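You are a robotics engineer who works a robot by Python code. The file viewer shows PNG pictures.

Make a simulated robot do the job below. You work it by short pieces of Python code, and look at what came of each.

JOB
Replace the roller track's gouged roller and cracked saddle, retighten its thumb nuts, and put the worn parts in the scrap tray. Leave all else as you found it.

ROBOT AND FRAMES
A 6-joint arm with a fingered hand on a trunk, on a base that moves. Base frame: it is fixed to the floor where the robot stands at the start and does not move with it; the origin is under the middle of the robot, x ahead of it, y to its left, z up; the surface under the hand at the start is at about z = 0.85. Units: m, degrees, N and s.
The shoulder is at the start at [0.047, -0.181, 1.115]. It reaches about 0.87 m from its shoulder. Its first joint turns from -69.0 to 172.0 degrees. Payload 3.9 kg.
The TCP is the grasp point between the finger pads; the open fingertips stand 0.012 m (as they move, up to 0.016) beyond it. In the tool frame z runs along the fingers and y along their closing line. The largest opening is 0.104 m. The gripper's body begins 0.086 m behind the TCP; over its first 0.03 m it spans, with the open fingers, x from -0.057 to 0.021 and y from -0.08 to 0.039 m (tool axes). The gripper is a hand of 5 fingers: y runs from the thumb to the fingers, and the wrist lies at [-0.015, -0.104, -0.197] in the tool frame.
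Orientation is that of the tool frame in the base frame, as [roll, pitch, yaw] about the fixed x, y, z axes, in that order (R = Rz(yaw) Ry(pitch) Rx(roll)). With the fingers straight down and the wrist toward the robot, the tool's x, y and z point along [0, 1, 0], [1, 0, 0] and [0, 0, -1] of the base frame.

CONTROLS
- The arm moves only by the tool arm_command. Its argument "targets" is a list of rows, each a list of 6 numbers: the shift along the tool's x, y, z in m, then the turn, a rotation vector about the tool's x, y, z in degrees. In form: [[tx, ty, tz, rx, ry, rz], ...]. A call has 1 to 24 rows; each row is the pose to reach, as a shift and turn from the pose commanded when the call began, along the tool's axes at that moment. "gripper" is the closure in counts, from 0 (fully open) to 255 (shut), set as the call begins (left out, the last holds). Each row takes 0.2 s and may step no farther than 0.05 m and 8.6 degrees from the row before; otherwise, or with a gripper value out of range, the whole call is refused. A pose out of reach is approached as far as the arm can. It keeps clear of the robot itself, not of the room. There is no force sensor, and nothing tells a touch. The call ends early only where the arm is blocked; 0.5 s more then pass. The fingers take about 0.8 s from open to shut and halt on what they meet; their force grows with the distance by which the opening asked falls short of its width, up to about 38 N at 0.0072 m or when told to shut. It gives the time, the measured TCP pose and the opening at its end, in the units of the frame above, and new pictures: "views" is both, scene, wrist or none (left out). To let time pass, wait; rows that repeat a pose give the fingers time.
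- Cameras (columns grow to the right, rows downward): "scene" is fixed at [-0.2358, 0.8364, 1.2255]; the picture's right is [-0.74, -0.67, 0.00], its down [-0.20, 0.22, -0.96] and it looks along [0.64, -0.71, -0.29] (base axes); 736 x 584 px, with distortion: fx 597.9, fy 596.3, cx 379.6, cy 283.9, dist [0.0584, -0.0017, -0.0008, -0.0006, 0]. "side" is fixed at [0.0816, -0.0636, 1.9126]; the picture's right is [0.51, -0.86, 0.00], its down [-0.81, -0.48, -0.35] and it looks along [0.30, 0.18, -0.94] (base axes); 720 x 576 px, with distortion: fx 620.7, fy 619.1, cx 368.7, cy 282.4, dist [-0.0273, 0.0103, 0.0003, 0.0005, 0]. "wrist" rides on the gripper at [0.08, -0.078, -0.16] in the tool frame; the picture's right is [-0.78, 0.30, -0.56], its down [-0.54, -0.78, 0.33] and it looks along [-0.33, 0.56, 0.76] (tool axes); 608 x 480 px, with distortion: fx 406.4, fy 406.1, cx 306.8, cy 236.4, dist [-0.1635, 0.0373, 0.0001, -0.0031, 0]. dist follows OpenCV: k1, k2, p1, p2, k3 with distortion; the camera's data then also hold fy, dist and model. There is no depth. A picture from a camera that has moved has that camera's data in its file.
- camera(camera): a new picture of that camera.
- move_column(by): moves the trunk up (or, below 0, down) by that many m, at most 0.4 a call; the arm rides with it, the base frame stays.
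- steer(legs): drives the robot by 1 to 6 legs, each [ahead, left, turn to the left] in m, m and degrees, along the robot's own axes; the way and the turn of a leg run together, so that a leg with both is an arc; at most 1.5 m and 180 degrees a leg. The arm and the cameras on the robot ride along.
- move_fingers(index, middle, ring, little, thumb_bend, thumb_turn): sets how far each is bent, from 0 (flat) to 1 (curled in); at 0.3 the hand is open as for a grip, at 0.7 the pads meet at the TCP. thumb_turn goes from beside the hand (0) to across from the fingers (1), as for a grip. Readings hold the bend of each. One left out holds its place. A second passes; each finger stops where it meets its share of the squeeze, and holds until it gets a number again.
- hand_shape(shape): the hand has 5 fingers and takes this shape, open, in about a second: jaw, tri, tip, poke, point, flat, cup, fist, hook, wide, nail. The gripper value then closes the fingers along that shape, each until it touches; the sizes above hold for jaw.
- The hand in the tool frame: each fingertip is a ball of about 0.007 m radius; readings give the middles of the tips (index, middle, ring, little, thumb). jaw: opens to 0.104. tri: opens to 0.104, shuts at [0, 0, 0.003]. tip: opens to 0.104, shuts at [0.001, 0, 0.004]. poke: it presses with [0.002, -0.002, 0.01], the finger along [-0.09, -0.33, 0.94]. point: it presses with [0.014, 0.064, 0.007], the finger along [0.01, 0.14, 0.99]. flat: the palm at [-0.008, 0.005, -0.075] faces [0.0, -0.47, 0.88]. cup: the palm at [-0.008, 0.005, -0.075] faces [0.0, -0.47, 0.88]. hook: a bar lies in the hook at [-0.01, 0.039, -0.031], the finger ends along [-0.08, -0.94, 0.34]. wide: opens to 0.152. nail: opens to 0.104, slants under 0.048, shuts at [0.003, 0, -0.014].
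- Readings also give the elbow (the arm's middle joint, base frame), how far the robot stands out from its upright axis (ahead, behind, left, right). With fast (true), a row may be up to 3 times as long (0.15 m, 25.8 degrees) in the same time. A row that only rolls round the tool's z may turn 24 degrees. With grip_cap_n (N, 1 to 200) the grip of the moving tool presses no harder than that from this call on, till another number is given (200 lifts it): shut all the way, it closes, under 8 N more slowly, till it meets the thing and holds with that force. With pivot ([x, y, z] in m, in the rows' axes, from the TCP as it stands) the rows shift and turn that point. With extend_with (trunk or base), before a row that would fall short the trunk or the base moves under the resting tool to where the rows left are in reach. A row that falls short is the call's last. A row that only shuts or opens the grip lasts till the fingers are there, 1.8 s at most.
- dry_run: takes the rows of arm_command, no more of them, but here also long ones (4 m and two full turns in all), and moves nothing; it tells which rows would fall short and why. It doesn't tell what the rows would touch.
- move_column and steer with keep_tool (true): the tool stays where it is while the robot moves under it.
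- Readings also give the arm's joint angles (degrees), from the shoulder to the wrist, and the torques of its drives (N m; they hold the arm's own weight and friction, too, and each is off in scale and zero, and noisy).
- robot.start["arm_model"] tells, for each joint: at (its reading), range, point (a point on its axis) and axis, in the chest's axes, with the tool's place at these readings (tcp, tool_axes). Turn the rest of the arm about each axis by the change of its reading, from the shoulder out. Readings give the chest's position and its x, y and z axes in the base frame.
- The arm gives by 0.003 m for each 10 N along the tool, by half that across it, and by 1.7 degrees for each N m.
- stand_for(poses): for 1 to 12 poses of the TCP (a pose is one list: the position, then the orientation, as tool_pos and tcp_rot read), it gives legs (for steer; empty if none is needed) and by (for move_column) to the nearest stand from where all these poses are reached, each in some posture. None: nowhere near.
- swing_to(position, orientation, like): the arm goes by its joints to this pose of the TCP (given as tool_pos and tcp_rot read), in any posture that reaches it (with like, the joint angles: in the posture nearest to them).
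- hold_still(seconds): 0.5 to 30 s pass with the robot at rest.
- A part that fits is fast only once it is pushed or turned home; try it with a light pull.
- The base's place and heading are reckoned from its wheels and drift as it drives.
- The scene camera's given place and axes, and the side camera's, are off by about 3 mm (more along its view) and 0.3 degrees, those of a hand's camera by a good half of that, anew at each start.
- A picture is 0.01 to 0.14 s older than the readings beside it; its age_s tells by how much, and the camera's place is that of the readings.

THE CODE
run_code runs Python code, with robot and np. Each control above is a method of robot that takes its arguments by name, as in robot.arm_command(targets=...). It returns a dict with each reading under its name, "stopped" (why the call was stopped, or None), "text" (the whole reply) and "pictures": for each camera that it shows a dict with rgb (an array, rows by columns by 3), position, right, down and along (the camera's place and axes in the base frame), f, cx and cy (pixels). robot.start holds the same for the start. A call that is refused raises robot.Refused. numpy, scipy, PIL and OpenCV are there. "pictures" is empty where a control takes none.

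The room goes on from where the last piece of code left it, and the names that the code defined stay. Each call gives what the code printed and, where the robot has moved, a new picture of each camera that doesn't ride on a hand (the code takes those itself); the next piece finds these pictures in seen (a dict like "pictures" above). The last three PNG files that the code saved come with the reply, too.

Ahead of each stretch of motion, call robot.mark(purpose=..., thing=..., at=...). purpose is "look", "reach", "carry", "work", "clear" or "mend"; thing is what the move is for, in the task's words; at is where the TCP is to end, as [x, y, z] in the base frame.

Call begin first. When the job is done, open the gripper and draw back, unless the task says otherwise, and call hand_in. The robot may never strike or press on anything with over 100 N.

Request:
begin()

```text
The code runs in /workdir/runs/start0.
clock: 0.0
tool_pos: [0.4813, -0.3089, 1.065]
tcp_rot: [-179.8, -0.1, 89.9]
grip_width: 0.1037
shape: jaw
bend: [0.3, 0.3, 0.3, 0.3, 0.3, 0.97]
fingertips: [[0.0062, 0.0585, 0.0026], [-0.0111, 0.0589, 0.0039], [-0.028, 0.0591, -0.0007], [-0.0429, 0.0567, -0.0188], [-0.0002, -0.0583, 0.0019]]
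joint angles: [6.2, 142.1, 0.0, 128.7, 100.3, -29.2, 52.2]
joint torques: [6.72, 5.37, -0.67, -4.7, -0.75, 0.49, 0.15]
elbow: [0.0856, -0.3837, 1.376]
trunk travel left (down, up): [-0.225, 0.232]
robot x, y, heading: [-0.0003, -0.0028, 0.2]
stands out: [0.557, 0.284, 0.284, 0.466]
chest position: [0.0092, -0.004, 1.1191]
chest axes: [[0.9898, 0.0004, -0.1425], [0.0, 1.0, 0.0031], [0.1425, -0.0031, 0.9898]]
at 0 s; pictures: scene, side
```

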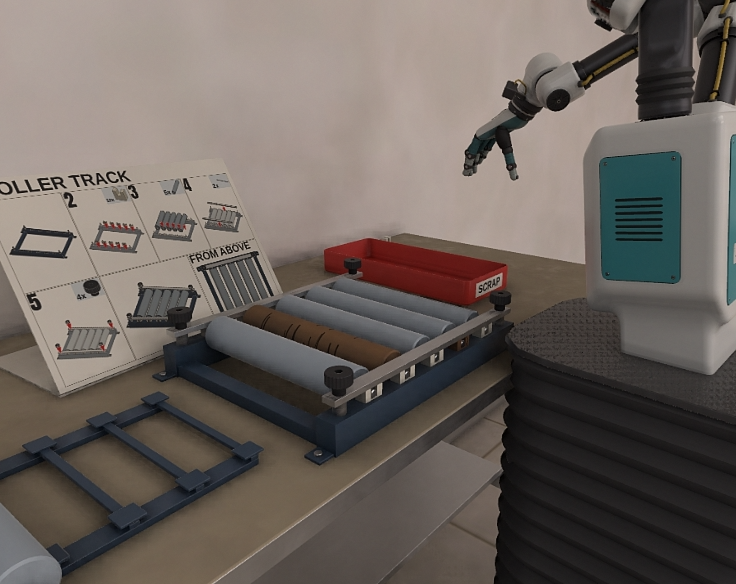

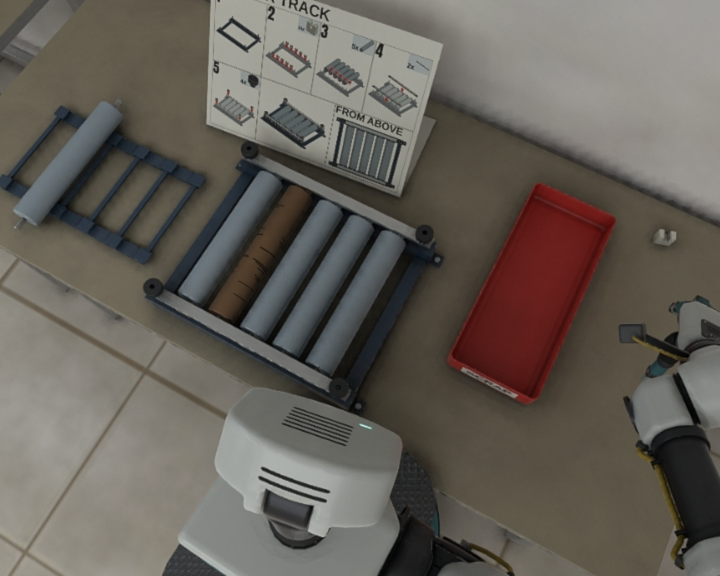

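```python
import cv2, json
from PIL import Image
print(robot.start.keys())
print(json.dumps(robot.start['arm_model'],default=str))
P=robot.start['pictures']
for k,v in P.items():
    print(k,{a:b for a,b in v.items() if a!='rgb'})
def crop(p,box,s,name):
    im=Image.fromarray(p['rgb'] if isinstance(p,dict) else p).crop(box)
    im=im.resize((int(im.width*s),int(im.height*s)),Image.LANCZOS); im.save(name)
crop(P['scene'],(140,230,540,480),3.5,'a.png')
crop(P['side'],(130,130,460,430),4,'b.png')
crop(P['scene'],(0,150,300,400),4,'c.png')
```

```text
dict_keys(['stopped', 'text', 'clock', 'tool_pos', 'tcp_rot', 'grip_width', 'shape', 'bend', 'fingertips', 'joint angles', 'joint torques', 'elbow', 'trunk travel left (down, up)', 'robot x, y, heading', 'stands out', 'chest position', 'chest axes', 'pictures', 'arm_model'])
{"at": [6.24, 142.1, 0.0, 128.66, 100.25, -29.16, 52.16], "range": [[-66.0, 170.0], [-23.0, 147.0], [0.0, 0.0], [2.0, 144.0], [-164.0, 164.0], [-115.0, 115.0], [-172.0, 172.0]], "point": [[0.0385, -0.1082, 0.0013], [0.0384, -0.1779, 0.0015], [0.0298, -0.2386, 0.0795], [0.0393, -0.3804, 0.2649], [0.1364, -0.3576, 0.246], [0.3419, -0.3165, 0.1973], [0.3809, -0.3167, 0.1585]], "axis": [[-0.0004, -1.0, 0.0031], [-0.9939, 0.0001, -0.1099], [0.0, 0.0, 0.0], [-0.0672, 0.7909, 0.6082], [0.8305, 0.3822, -0.4053], [0.5561, -0.611, 0.5634], [0.7095, -0.004, -0.7047]], "slides": [false, false, false, false, false, false, false], "tcp": [0.4734, -0.3025, 0.0168], "tool_axes": [[0.0007, 1.0, -0.005], [0.9898, 0.0001, 0.1425], [0.1425, -0.005, -0.9898]]}
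scene {'position': array([-0.2358,  0.8364,  1.2255]), 'right': array([-0.7395, -0.6731,  0.    ]), 'down': array([-0.1976,  0.2171, -0.956 ]), 'along': array([ 0.6435, -0.707 , -0.2935]), 'f': 597.9, 'cx': 379.6, 'cy': 283.9, 'fy': 596.3, 'dist': array([ 0.0584, -0.0017, -0.0008, -0.0006,  0.    ]), 'model': 'radial', 'age_s': 0.052}
wrist {'position': array([ 0.4032, -0.2283,  1.2252]), 'right': array([ 0.2962, -0.7764,  0.5563]), 'down': array([-0.7769, -0.5347, -0.3326]), 'along': array([ 0.5556, -0.3336, -0.7616]), 'f': 406.4, 'cx': 306.8, 'cy': 236.4, 'fy': 406.1, 'dist': array([-1.635e-01,  3.730e-02,  1.000e-04, -3.100e-03,  0.000e+00]), 'model': 'radial', 'age_s': 0.017}
side {'position': array([ 0.0816, -0.0636,  1.9126]), 'right': array([ 0.5116, -0.8592,  0.    ]), 'down': array([-0.806 , -0.4799, -0.3465]), 'along': array([ 0.2977,  0.1773, -0.938 ]), 'f': 620.7, 'cx': 368.7, 'cy': 282.4, 'fy': 619.1, 'dist': array([-0.0273,  0.0103,  0.0003,  0.0005,  0.    ]), 'model': 'radial', 'age_s': 0.103}
at 0 s; pictures: a.png, b.png, c.png
```

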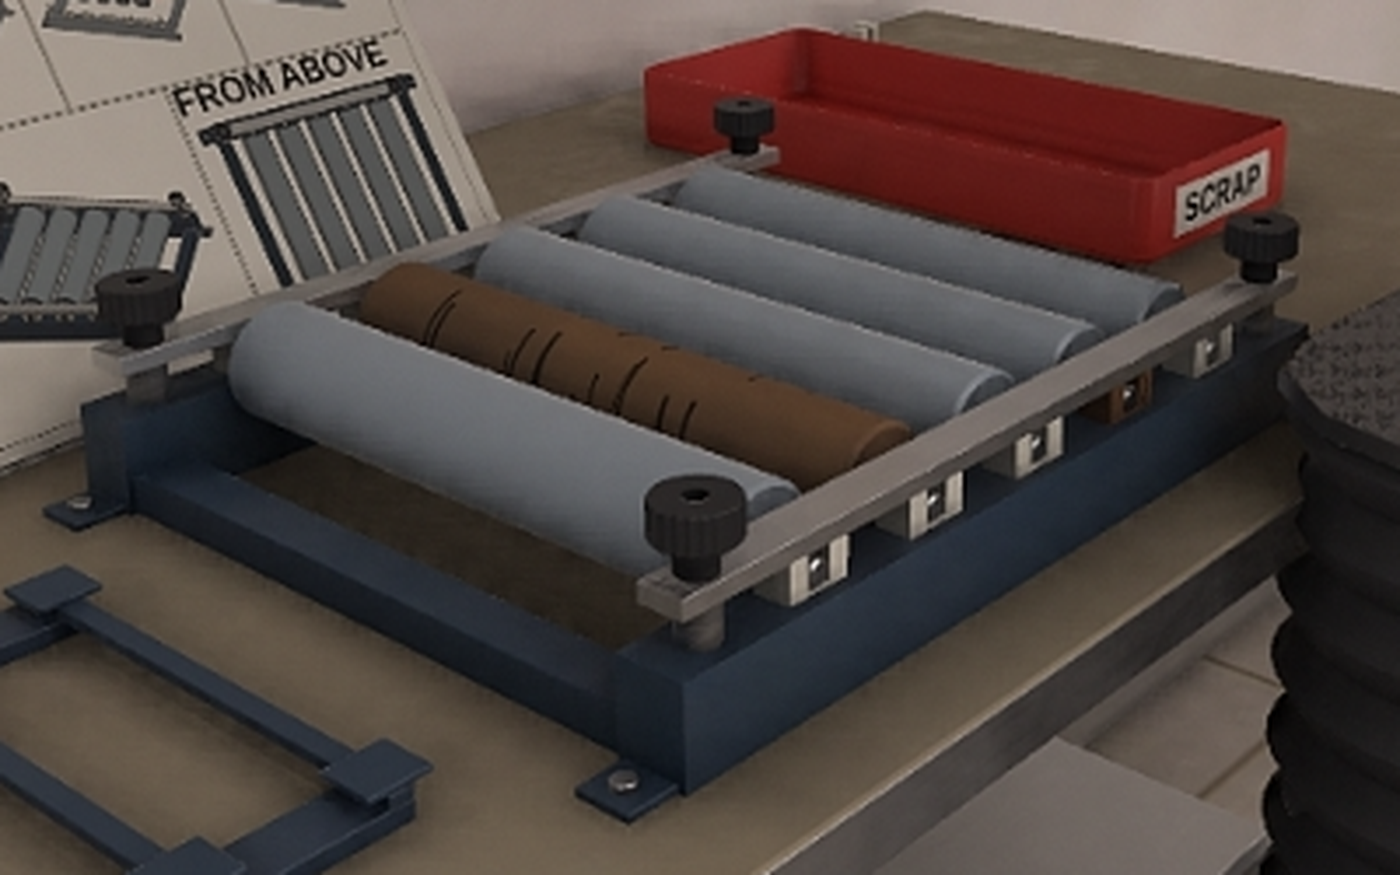

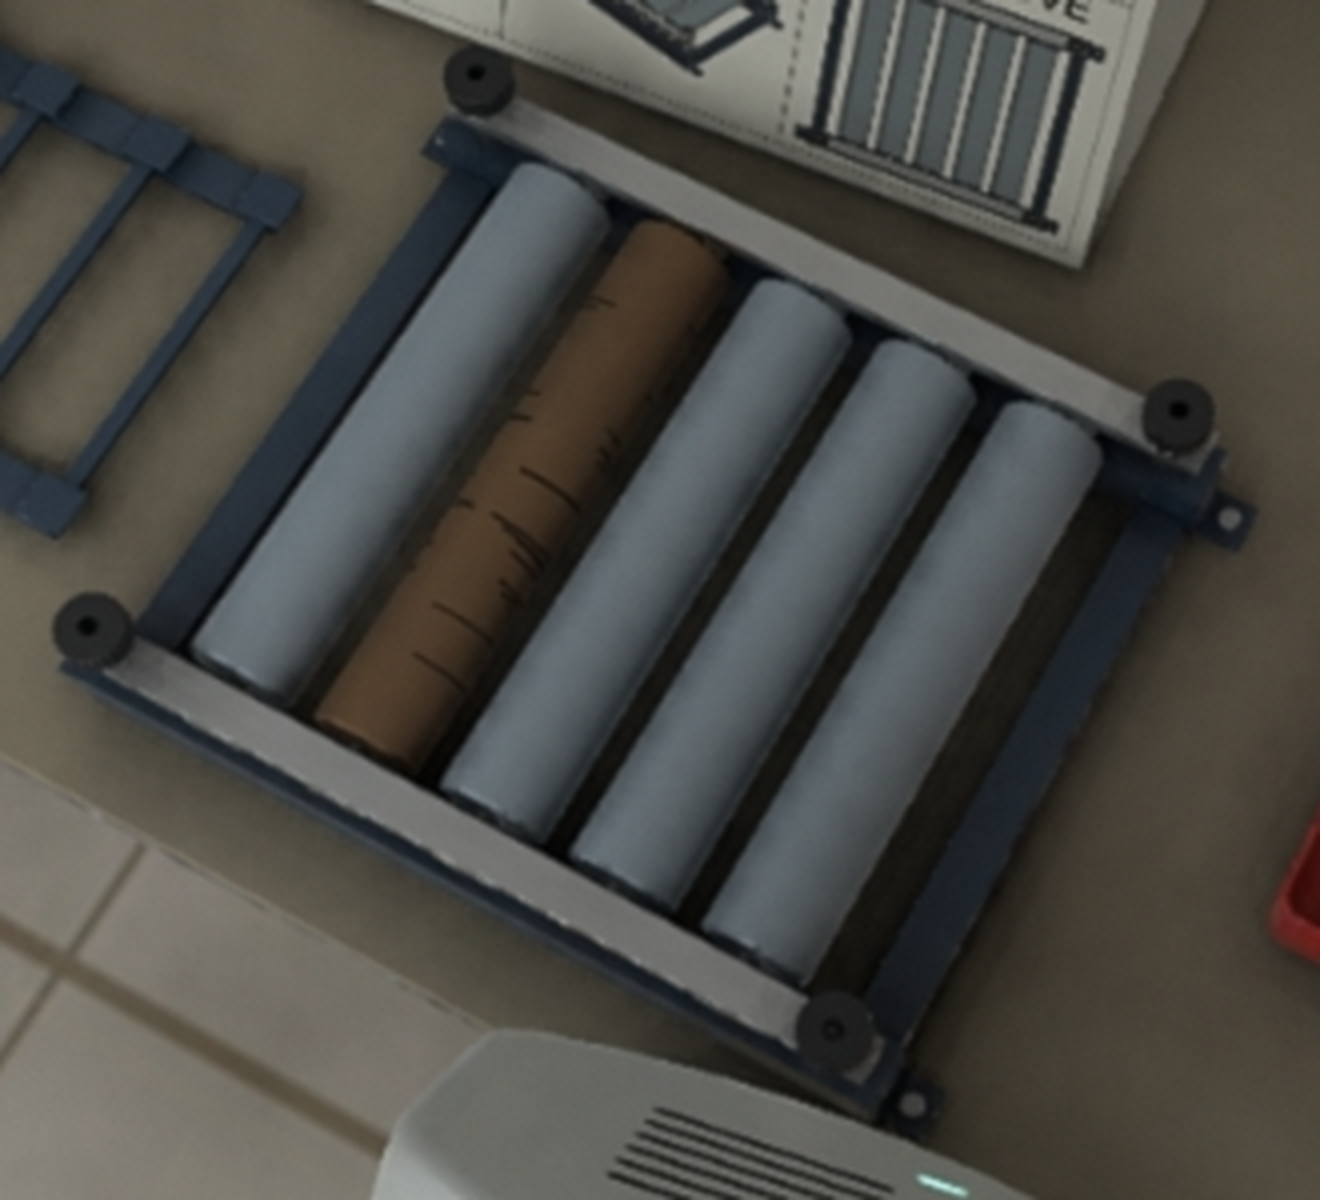

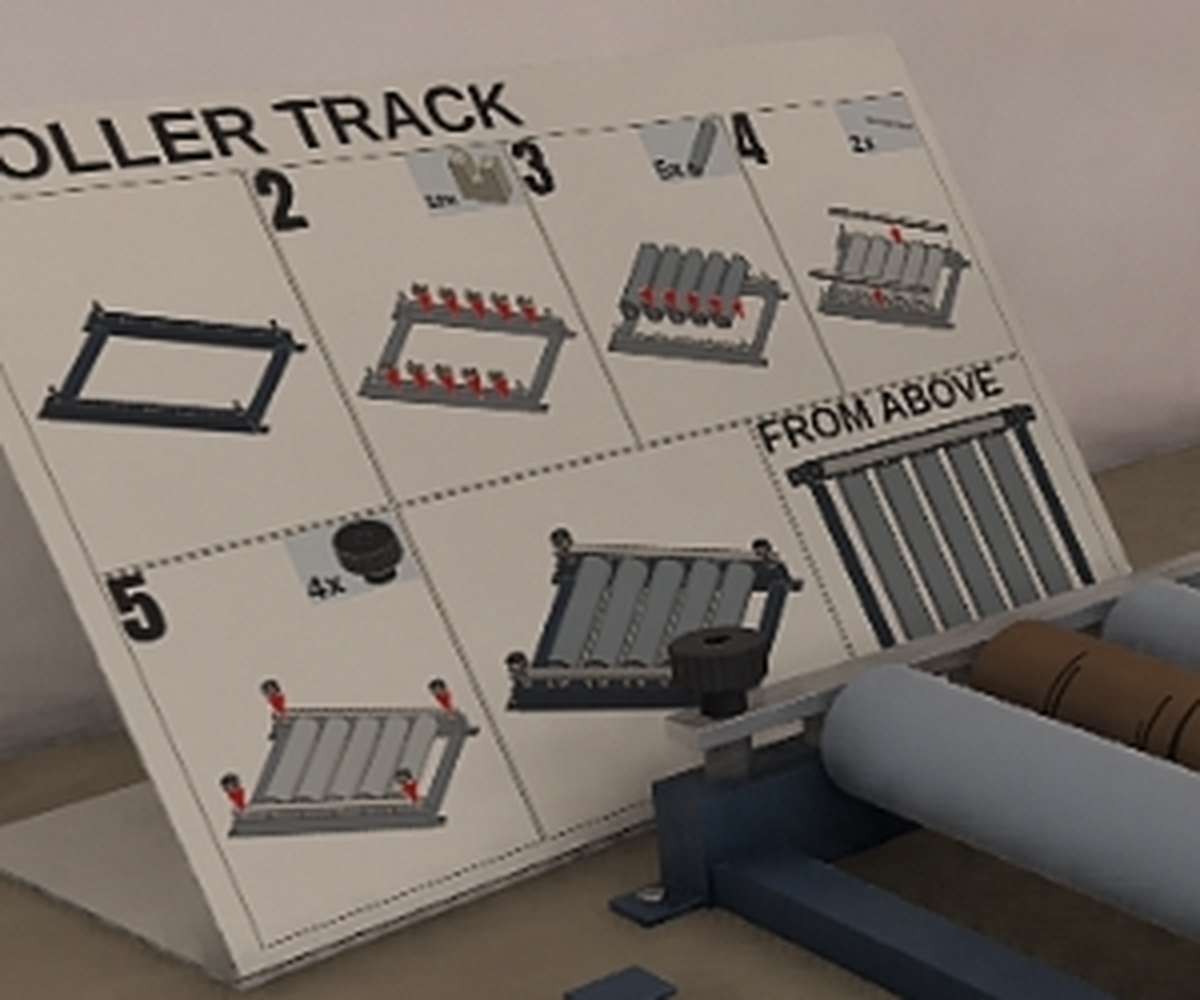

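```python
def avg(cam,n=8):
    ps=[robot.camera(camera=cam)['pictures'][cam] for i in range(n)]
    p=dict(ps[-1]); p['rgb']=np.mean([q['rgb'].astype(float) for q in ps],0).round().astype(np.uint8); return p
S0=avg('scene'); D0=avg('side'); W0=avg('wrist',4)
crop(W0,(0,0,608,480),2,'a.png')
crop(D0,(0,80,240,280),5,'b.png')
crop(D0,(620,200,720,280),10,'c.png')
print(robot.hold_still.__doc__)
print(dir(robot))
```

```text
None
['Refused', '__class__', '__delattr__', '__dict__', '__dir__', '__doc__', '__eq__', '__firstlineno__', '__format__', '__ge__', '__getattr__', '__getattribute__', '__getstate__', '__gt__', '__hash__', '__init__', '__init_subclass__', '__le__', '__lt__', '__module__', '__ne__', '__new__', '__reduce__', '__reduce_ex__', '__repr__', '__setattr__', '__sizeof__', '__static_attributes__', '__str__', '__subclasshook__', '__weakref__', '_answer', '_n', 'start']
at 0 s; pictures: a.png, b.png, c.png
```

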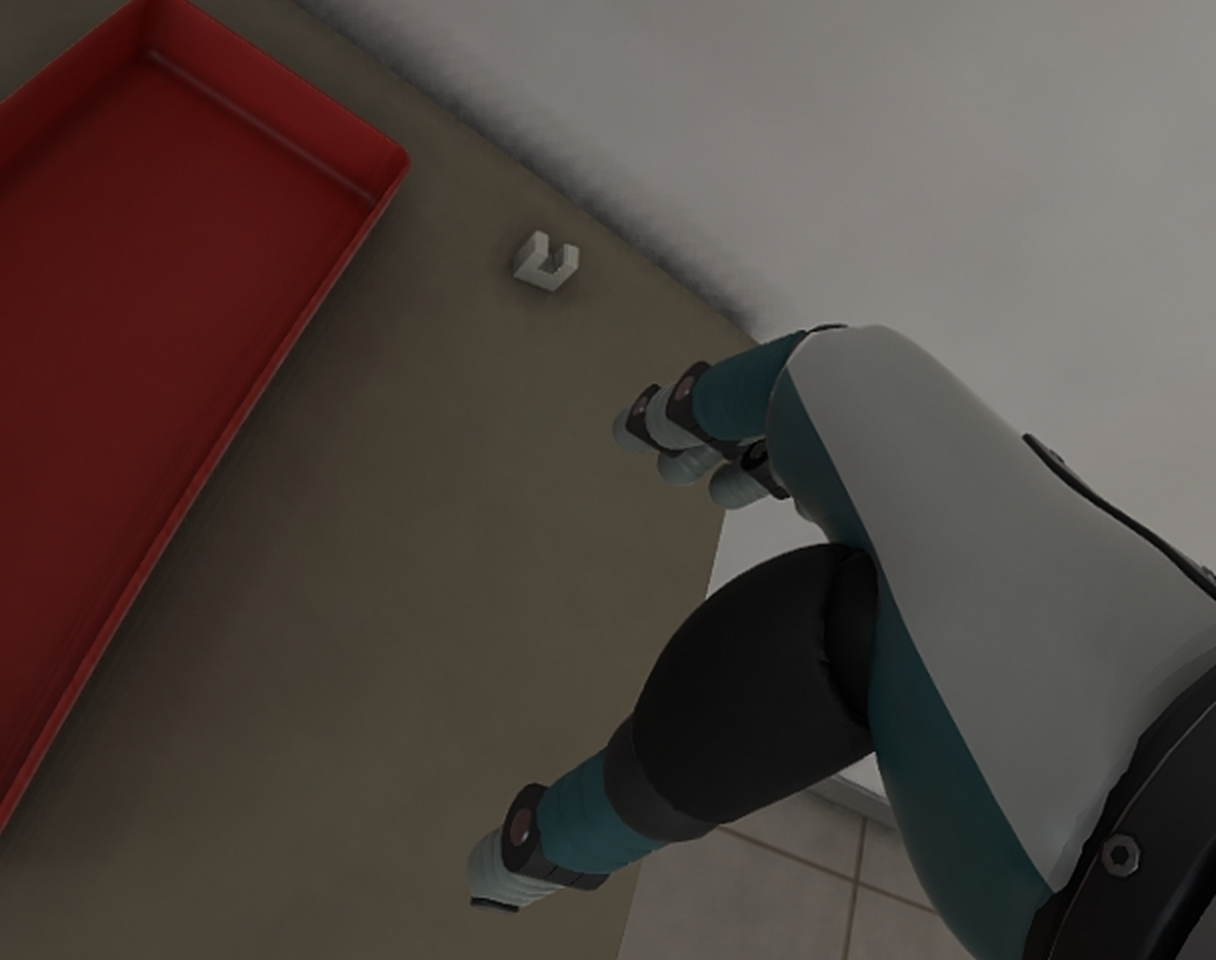

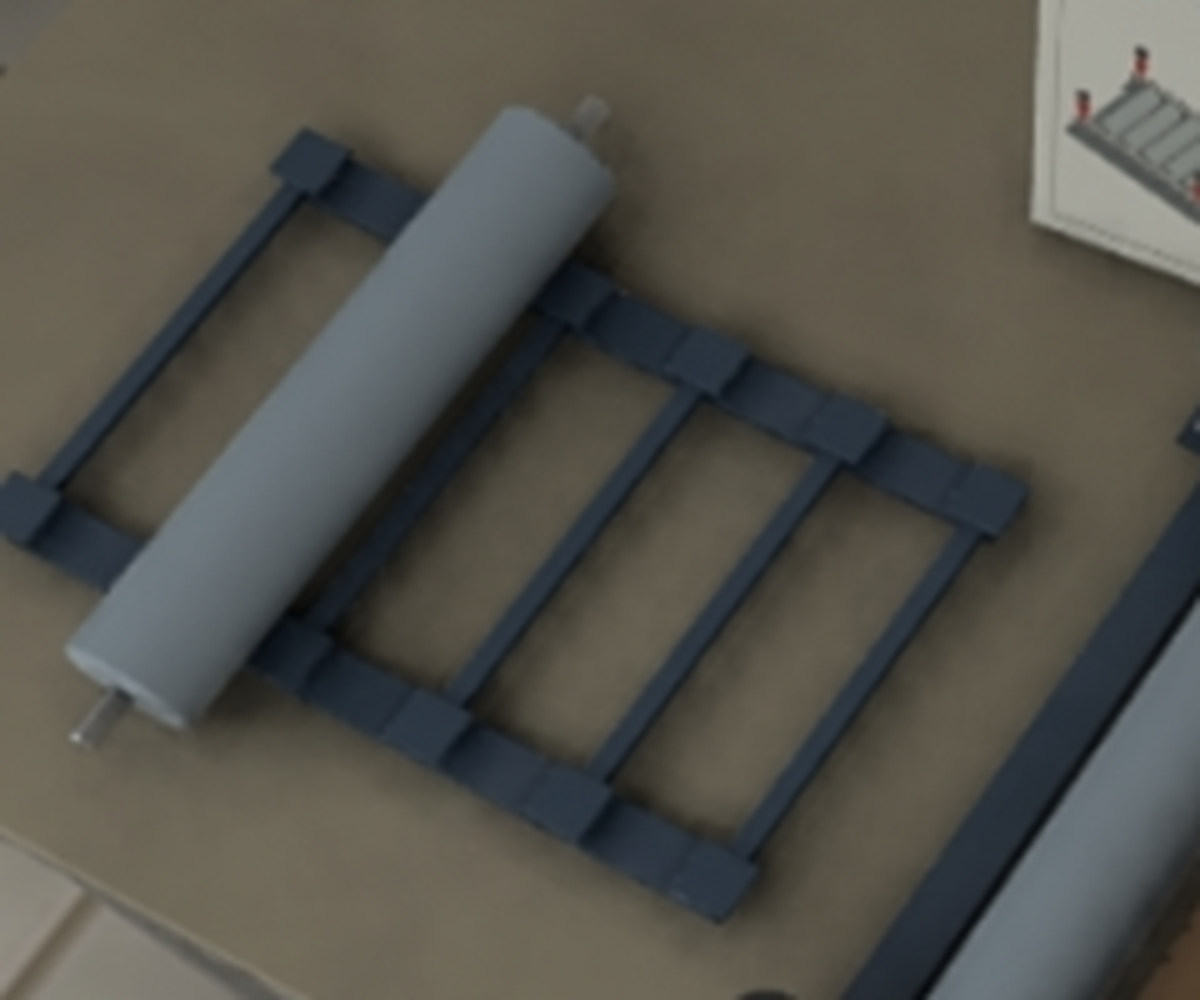

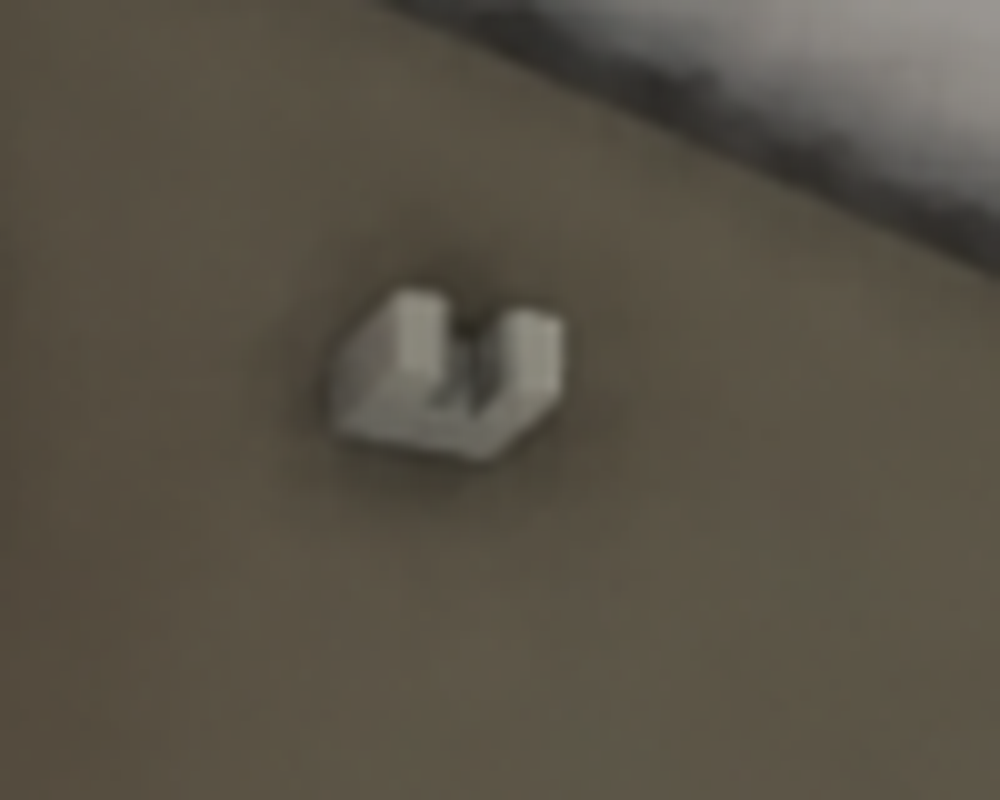

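```python
from scipy.spatial.transform import Rotation as Rot
from scipy.optimize import least_squares
from PIL import ImageDraw
np.set_printoptions(precision=4,suppress=True,linewidth=160)
def K(p): return np.array([[p['f'],0,p['cx']],[0,p['fy'],p['cy']],[0,0,1.]])
def CR(p):
    M=np.array([p['right'],p['down'],p['along']]); u,s,vt=np.linalg.svd(M); return u@vt
def proj(p,X):
    X=np.asarray(X,float); sh=X.shape; X=X.reshape(-1,3)
    c=(X-p['position'])@CR(p).T
    x=c[:,0]/c[:,2]; y=c[:,1]/c[:,2]; k1,k2,p1,p2,k3=p['dist']; r2=x*x+y*y
    d=1+k1*r2+k2*r2**2+k3*r2**3
    xd=x*d+2*p1*x*y+p2*(r2+2*x*x); yd=y*d+p1*(r2+2*y*y)+2*p2*x*y
    return np.stack([p['f']*xd+p['cx'],p['fy']*yd+p['cy']],-1).reshape(sh[:-1]+(2,))
def ray(p,uv):
    n=cv2.undistortPointsIter(np.array([[uv]],float),K(p),np.array(p['dist']),None,None,(3,100,1e-10))[0,0]
    d=CR(p).T@np.array([n[0],n[1],1]); return d/np.linalg.norm(d)
def onz(p,uv,z):
    d=ray(p,uv); return p['position']+d*(z-p['position'][2])/d[2]
def tri(*obs):
    A=np.zeros((3,3)); b=np.zeros(3)
    for p,uv in obs:
        d=ray(p,uv); M=np.eye(3)-np.outer(d,d); A+=M; b+=M@p['position']
    X=np.linalg.solve(A,b)
    return X,[np.round(proj(p,X)-uv,1) for p,uv in obs]
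def zoom(p,c,h,s,gain=1.0,step=10,lines=None,pts=None,grid=True):
    if np.isscalar(h): h=(h,h)
    x0,y0=int(c[0]-h[0]),int(c[1]-h[1]); x1,y1=x0+2*h[0],y0+2*h[1]
    a=p['rgb'].astype(float)
    a=(255*np.clip(a/255*gain,0,1)**0.8).astype(np.uint8)
    im=Image.fromarray(a).crop((x0,y0,x1,y1)).resize((int(2*h[0]*s),int(2*h[1]*s)),Image.BICUBIC)
    d=ImageDraw.Draw(im)
    f=lambda uv:((uv[0]-x0+.5)*s,(uv[1]-y0+.5)*s)
    if grid:
      for u in range((x0//step+1)*step,x1,step):
        X=f((u,0))[0]; d.line([(X,0),(X,8)],fill=(255,255,0)); d.text((X+2,8),str(u),fill=(255,255,0))
        for v in range((y0//step+1)*step,y1,step):
            Y=f((0,v))[1]; d.ellipse([X-1,Y-1,X+1,Y+1],fill=(255,255,0))
      for v in range((y0//step+1)*step,y1,step):
        Y=f((0,v))[1]; d.line([(0,Y),(8,Y)],fill=(255,255,0)); d.text((10,Y-5),str(v),fill=(255,255,0))
    for L in (lines or []):
        d.line([f(q) for q in proj(p,L)],fill=(0,255,0))
    for X in (pts if pts is not None else []):
        a,b=f(proj(p,X)); d.line([(a-5,b),(a+5,b)],fill=(255,0,255)); d.line([(a,b-5),(a,b+5)],fill=(255,0,255))
    return im
def sheet(ims,name,cols=2):
    w=max(i.width for i in ims); h=max(i.height for i in ims); rows=(len(ims)+cols-1)//cols
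    S=Image.new('RGB',(w*cols,h*rows))
    for k,i in enumerate(ims): S.paste(i,((k%cols)*w,(k//cols)*h))
    S.save(name)
sheet([zoom(S0,c,30,10,1.6) for c in [(339,390),(180,325),(501,305),(353,270)]],'a.png')
sheet([zoom(D0,c,20,15,1.8) for c in [(153,288),(249,151),(339,388),(425,234)]],'b.png')
sheet([zoom(S0,c,24,13,1.6) for c in [(373,393),(407,374),(461,342),(486,329)]],'c.png')
```

```text
at 0 s; pictures: a.png, b.png, c.png
```

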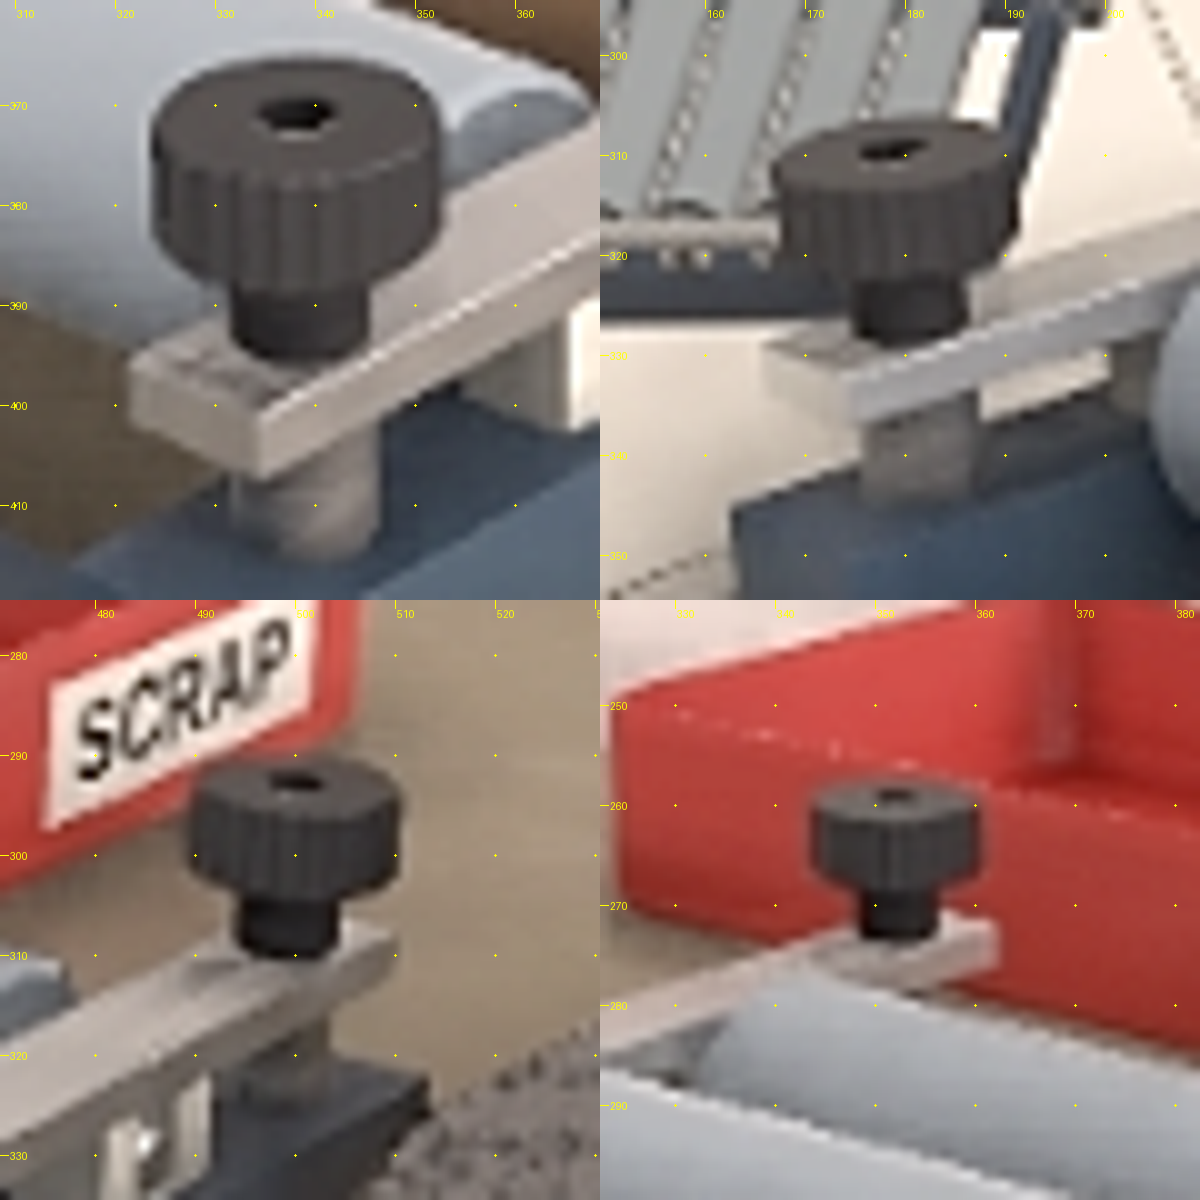

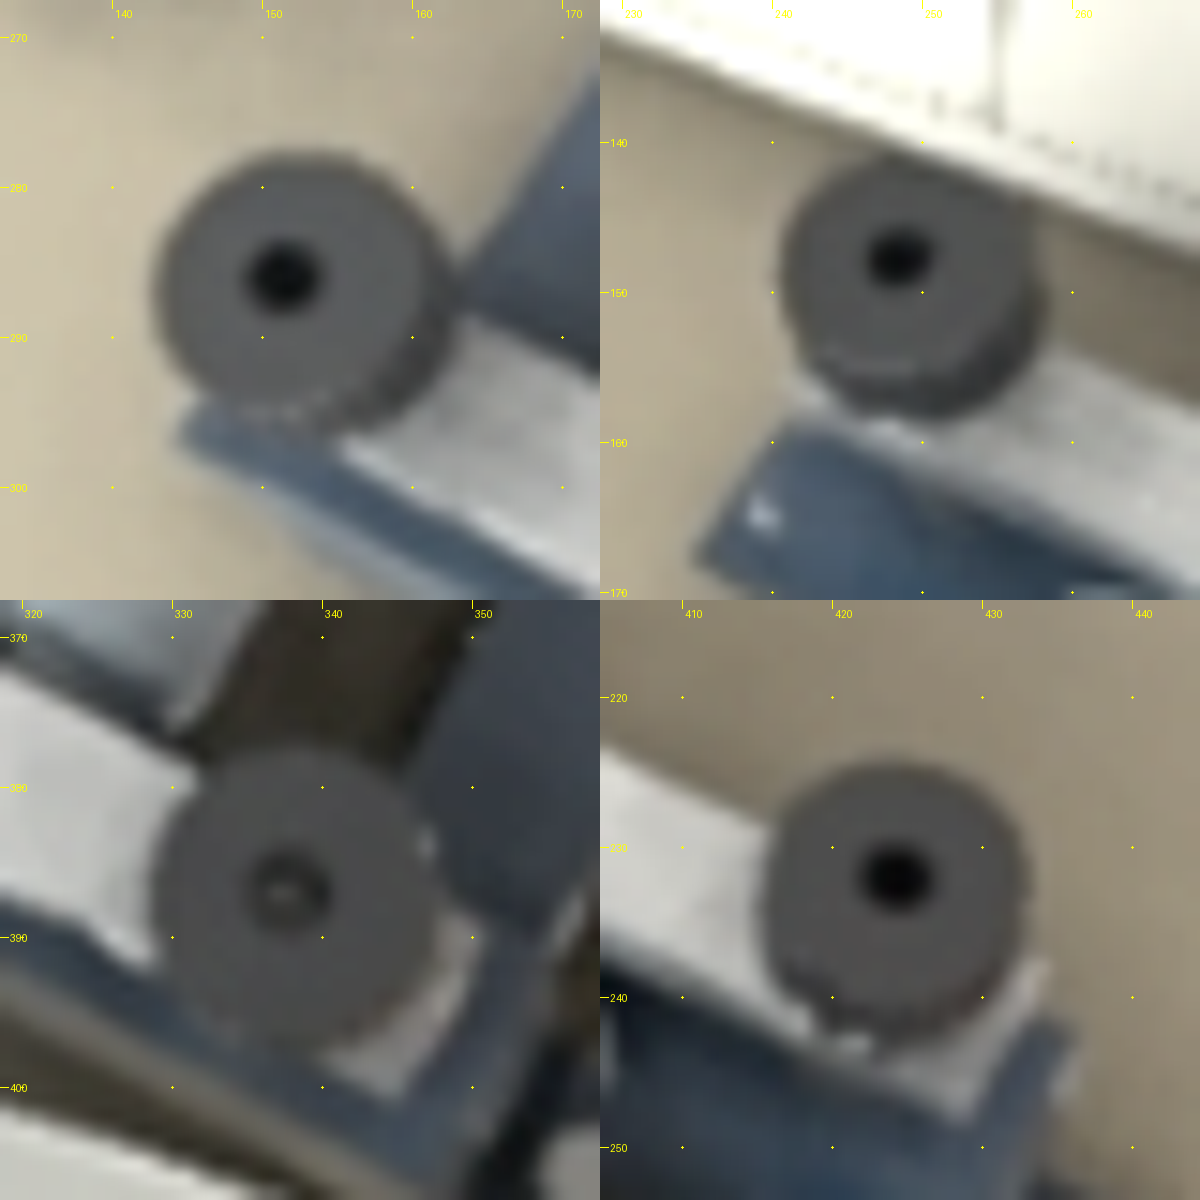

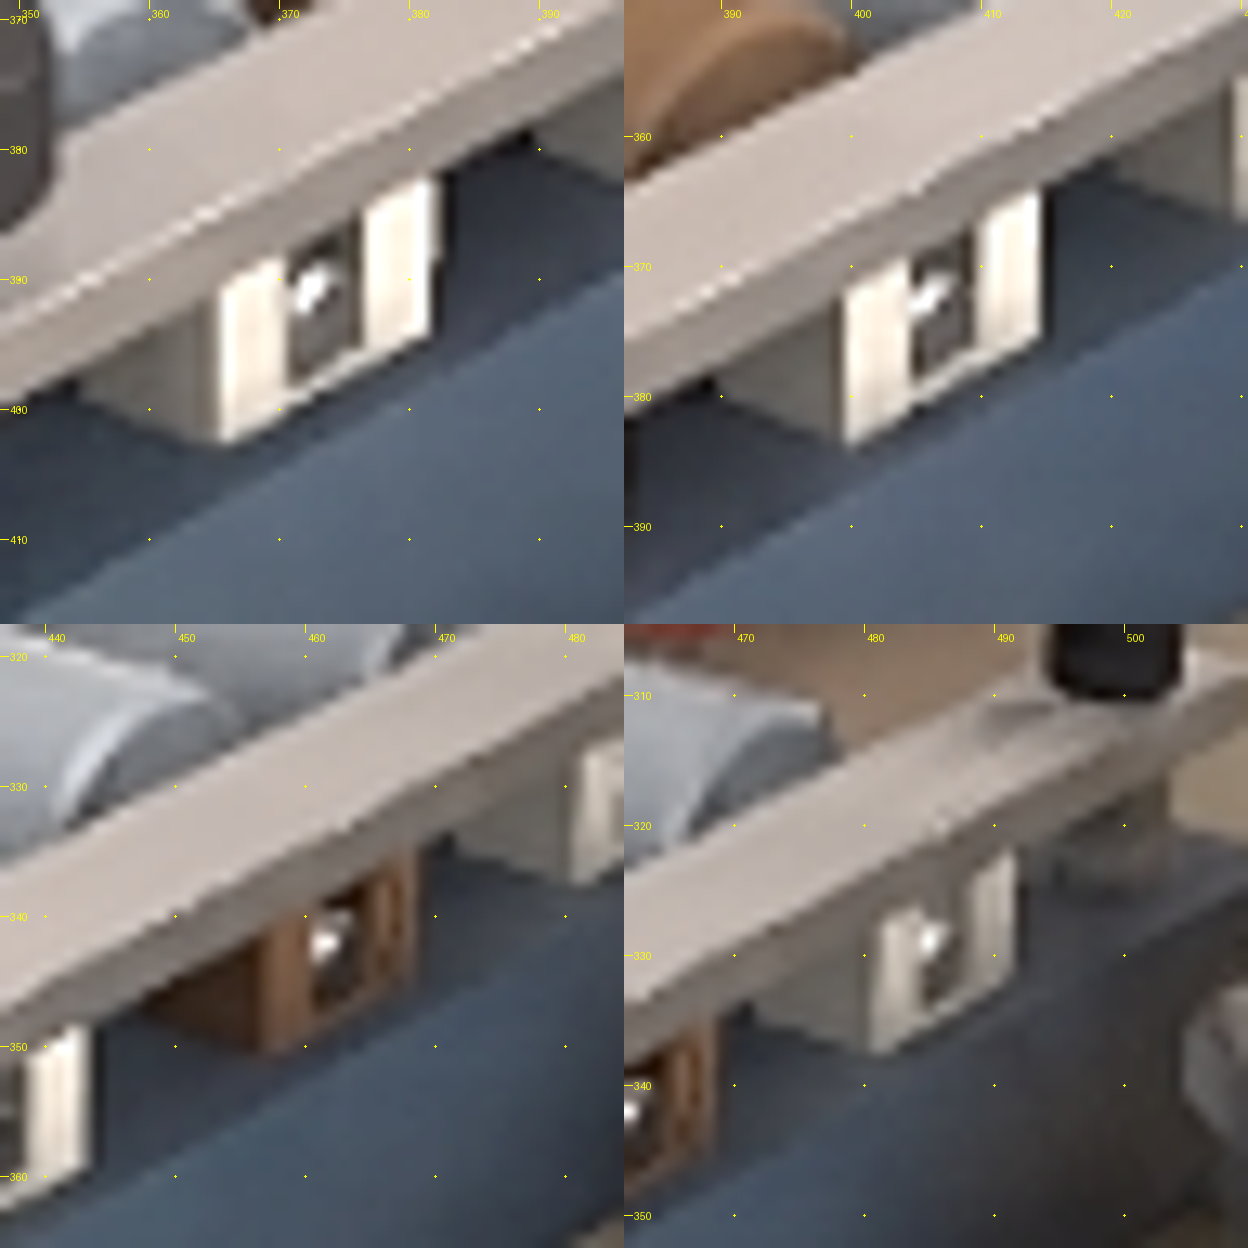

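```python
obs={'NL':((338.0,370.8),(151.4,286.0)),'FL':((178.6,309.5),(248.4,147.7)),'NR':((499.9,292.6),(337.7,387.0)),'FR':((352.1,259.0),(424.2,232.1))}
N0={}
for k,(a,b) in obs.items():
    X,e=tri((S0,a),(D0,b)); N0[k]=X; print(k,X,e)
for a,b in [('NL','NR'),('FL','FR'),('NL','FL'),('NR','FR')]:
    d=N0[a]-N0[b]; print(a,b,np.linalg.norm(d),np.degrees(np.arctan2(d[1],d[0])))
sheet([zoom(S0,c,30,10,1.6) for c in [(325,445),(165,370),(245,452),(388,245)]],'a.png')
sheet([zoom(D0,c,20,15,1.8) for c in [(358,405),(438,260),(145,255),(665,237)]],'b.png')
sheet([zoom(W0,(273,130),30,14,1.8),zoom(S0,(80,480),(100,100),4,1.6,step=20)],'c.png')
```

```text
NL [0.1981 0.4272 0.9439] [array([-0.2, -0.1]), array([0. , 0.1])]
FL [0.5016 0.4404 0.9455] [array([0.4, 0.2]), array([-0.1, -0.3])]
NR [0.2133 0.0713 0.9451] [array([-0.2, -0. ]), array([-0. ,  0.2])]
FR [0.516  0.0847 0.9471] [array([0.2, 0.1]), array([-0. , -0.3])]
NL NR 0.35620999910004925 92.43409264544087
FL FR 0.3560115681217049 92.32547649471375
NL FL 0.3037354190967598 -177.51166051325504
NR FR 0.3030629668292513 -177.47362714230087
at 0 s; pictures: a.png, b.png, c.png
```

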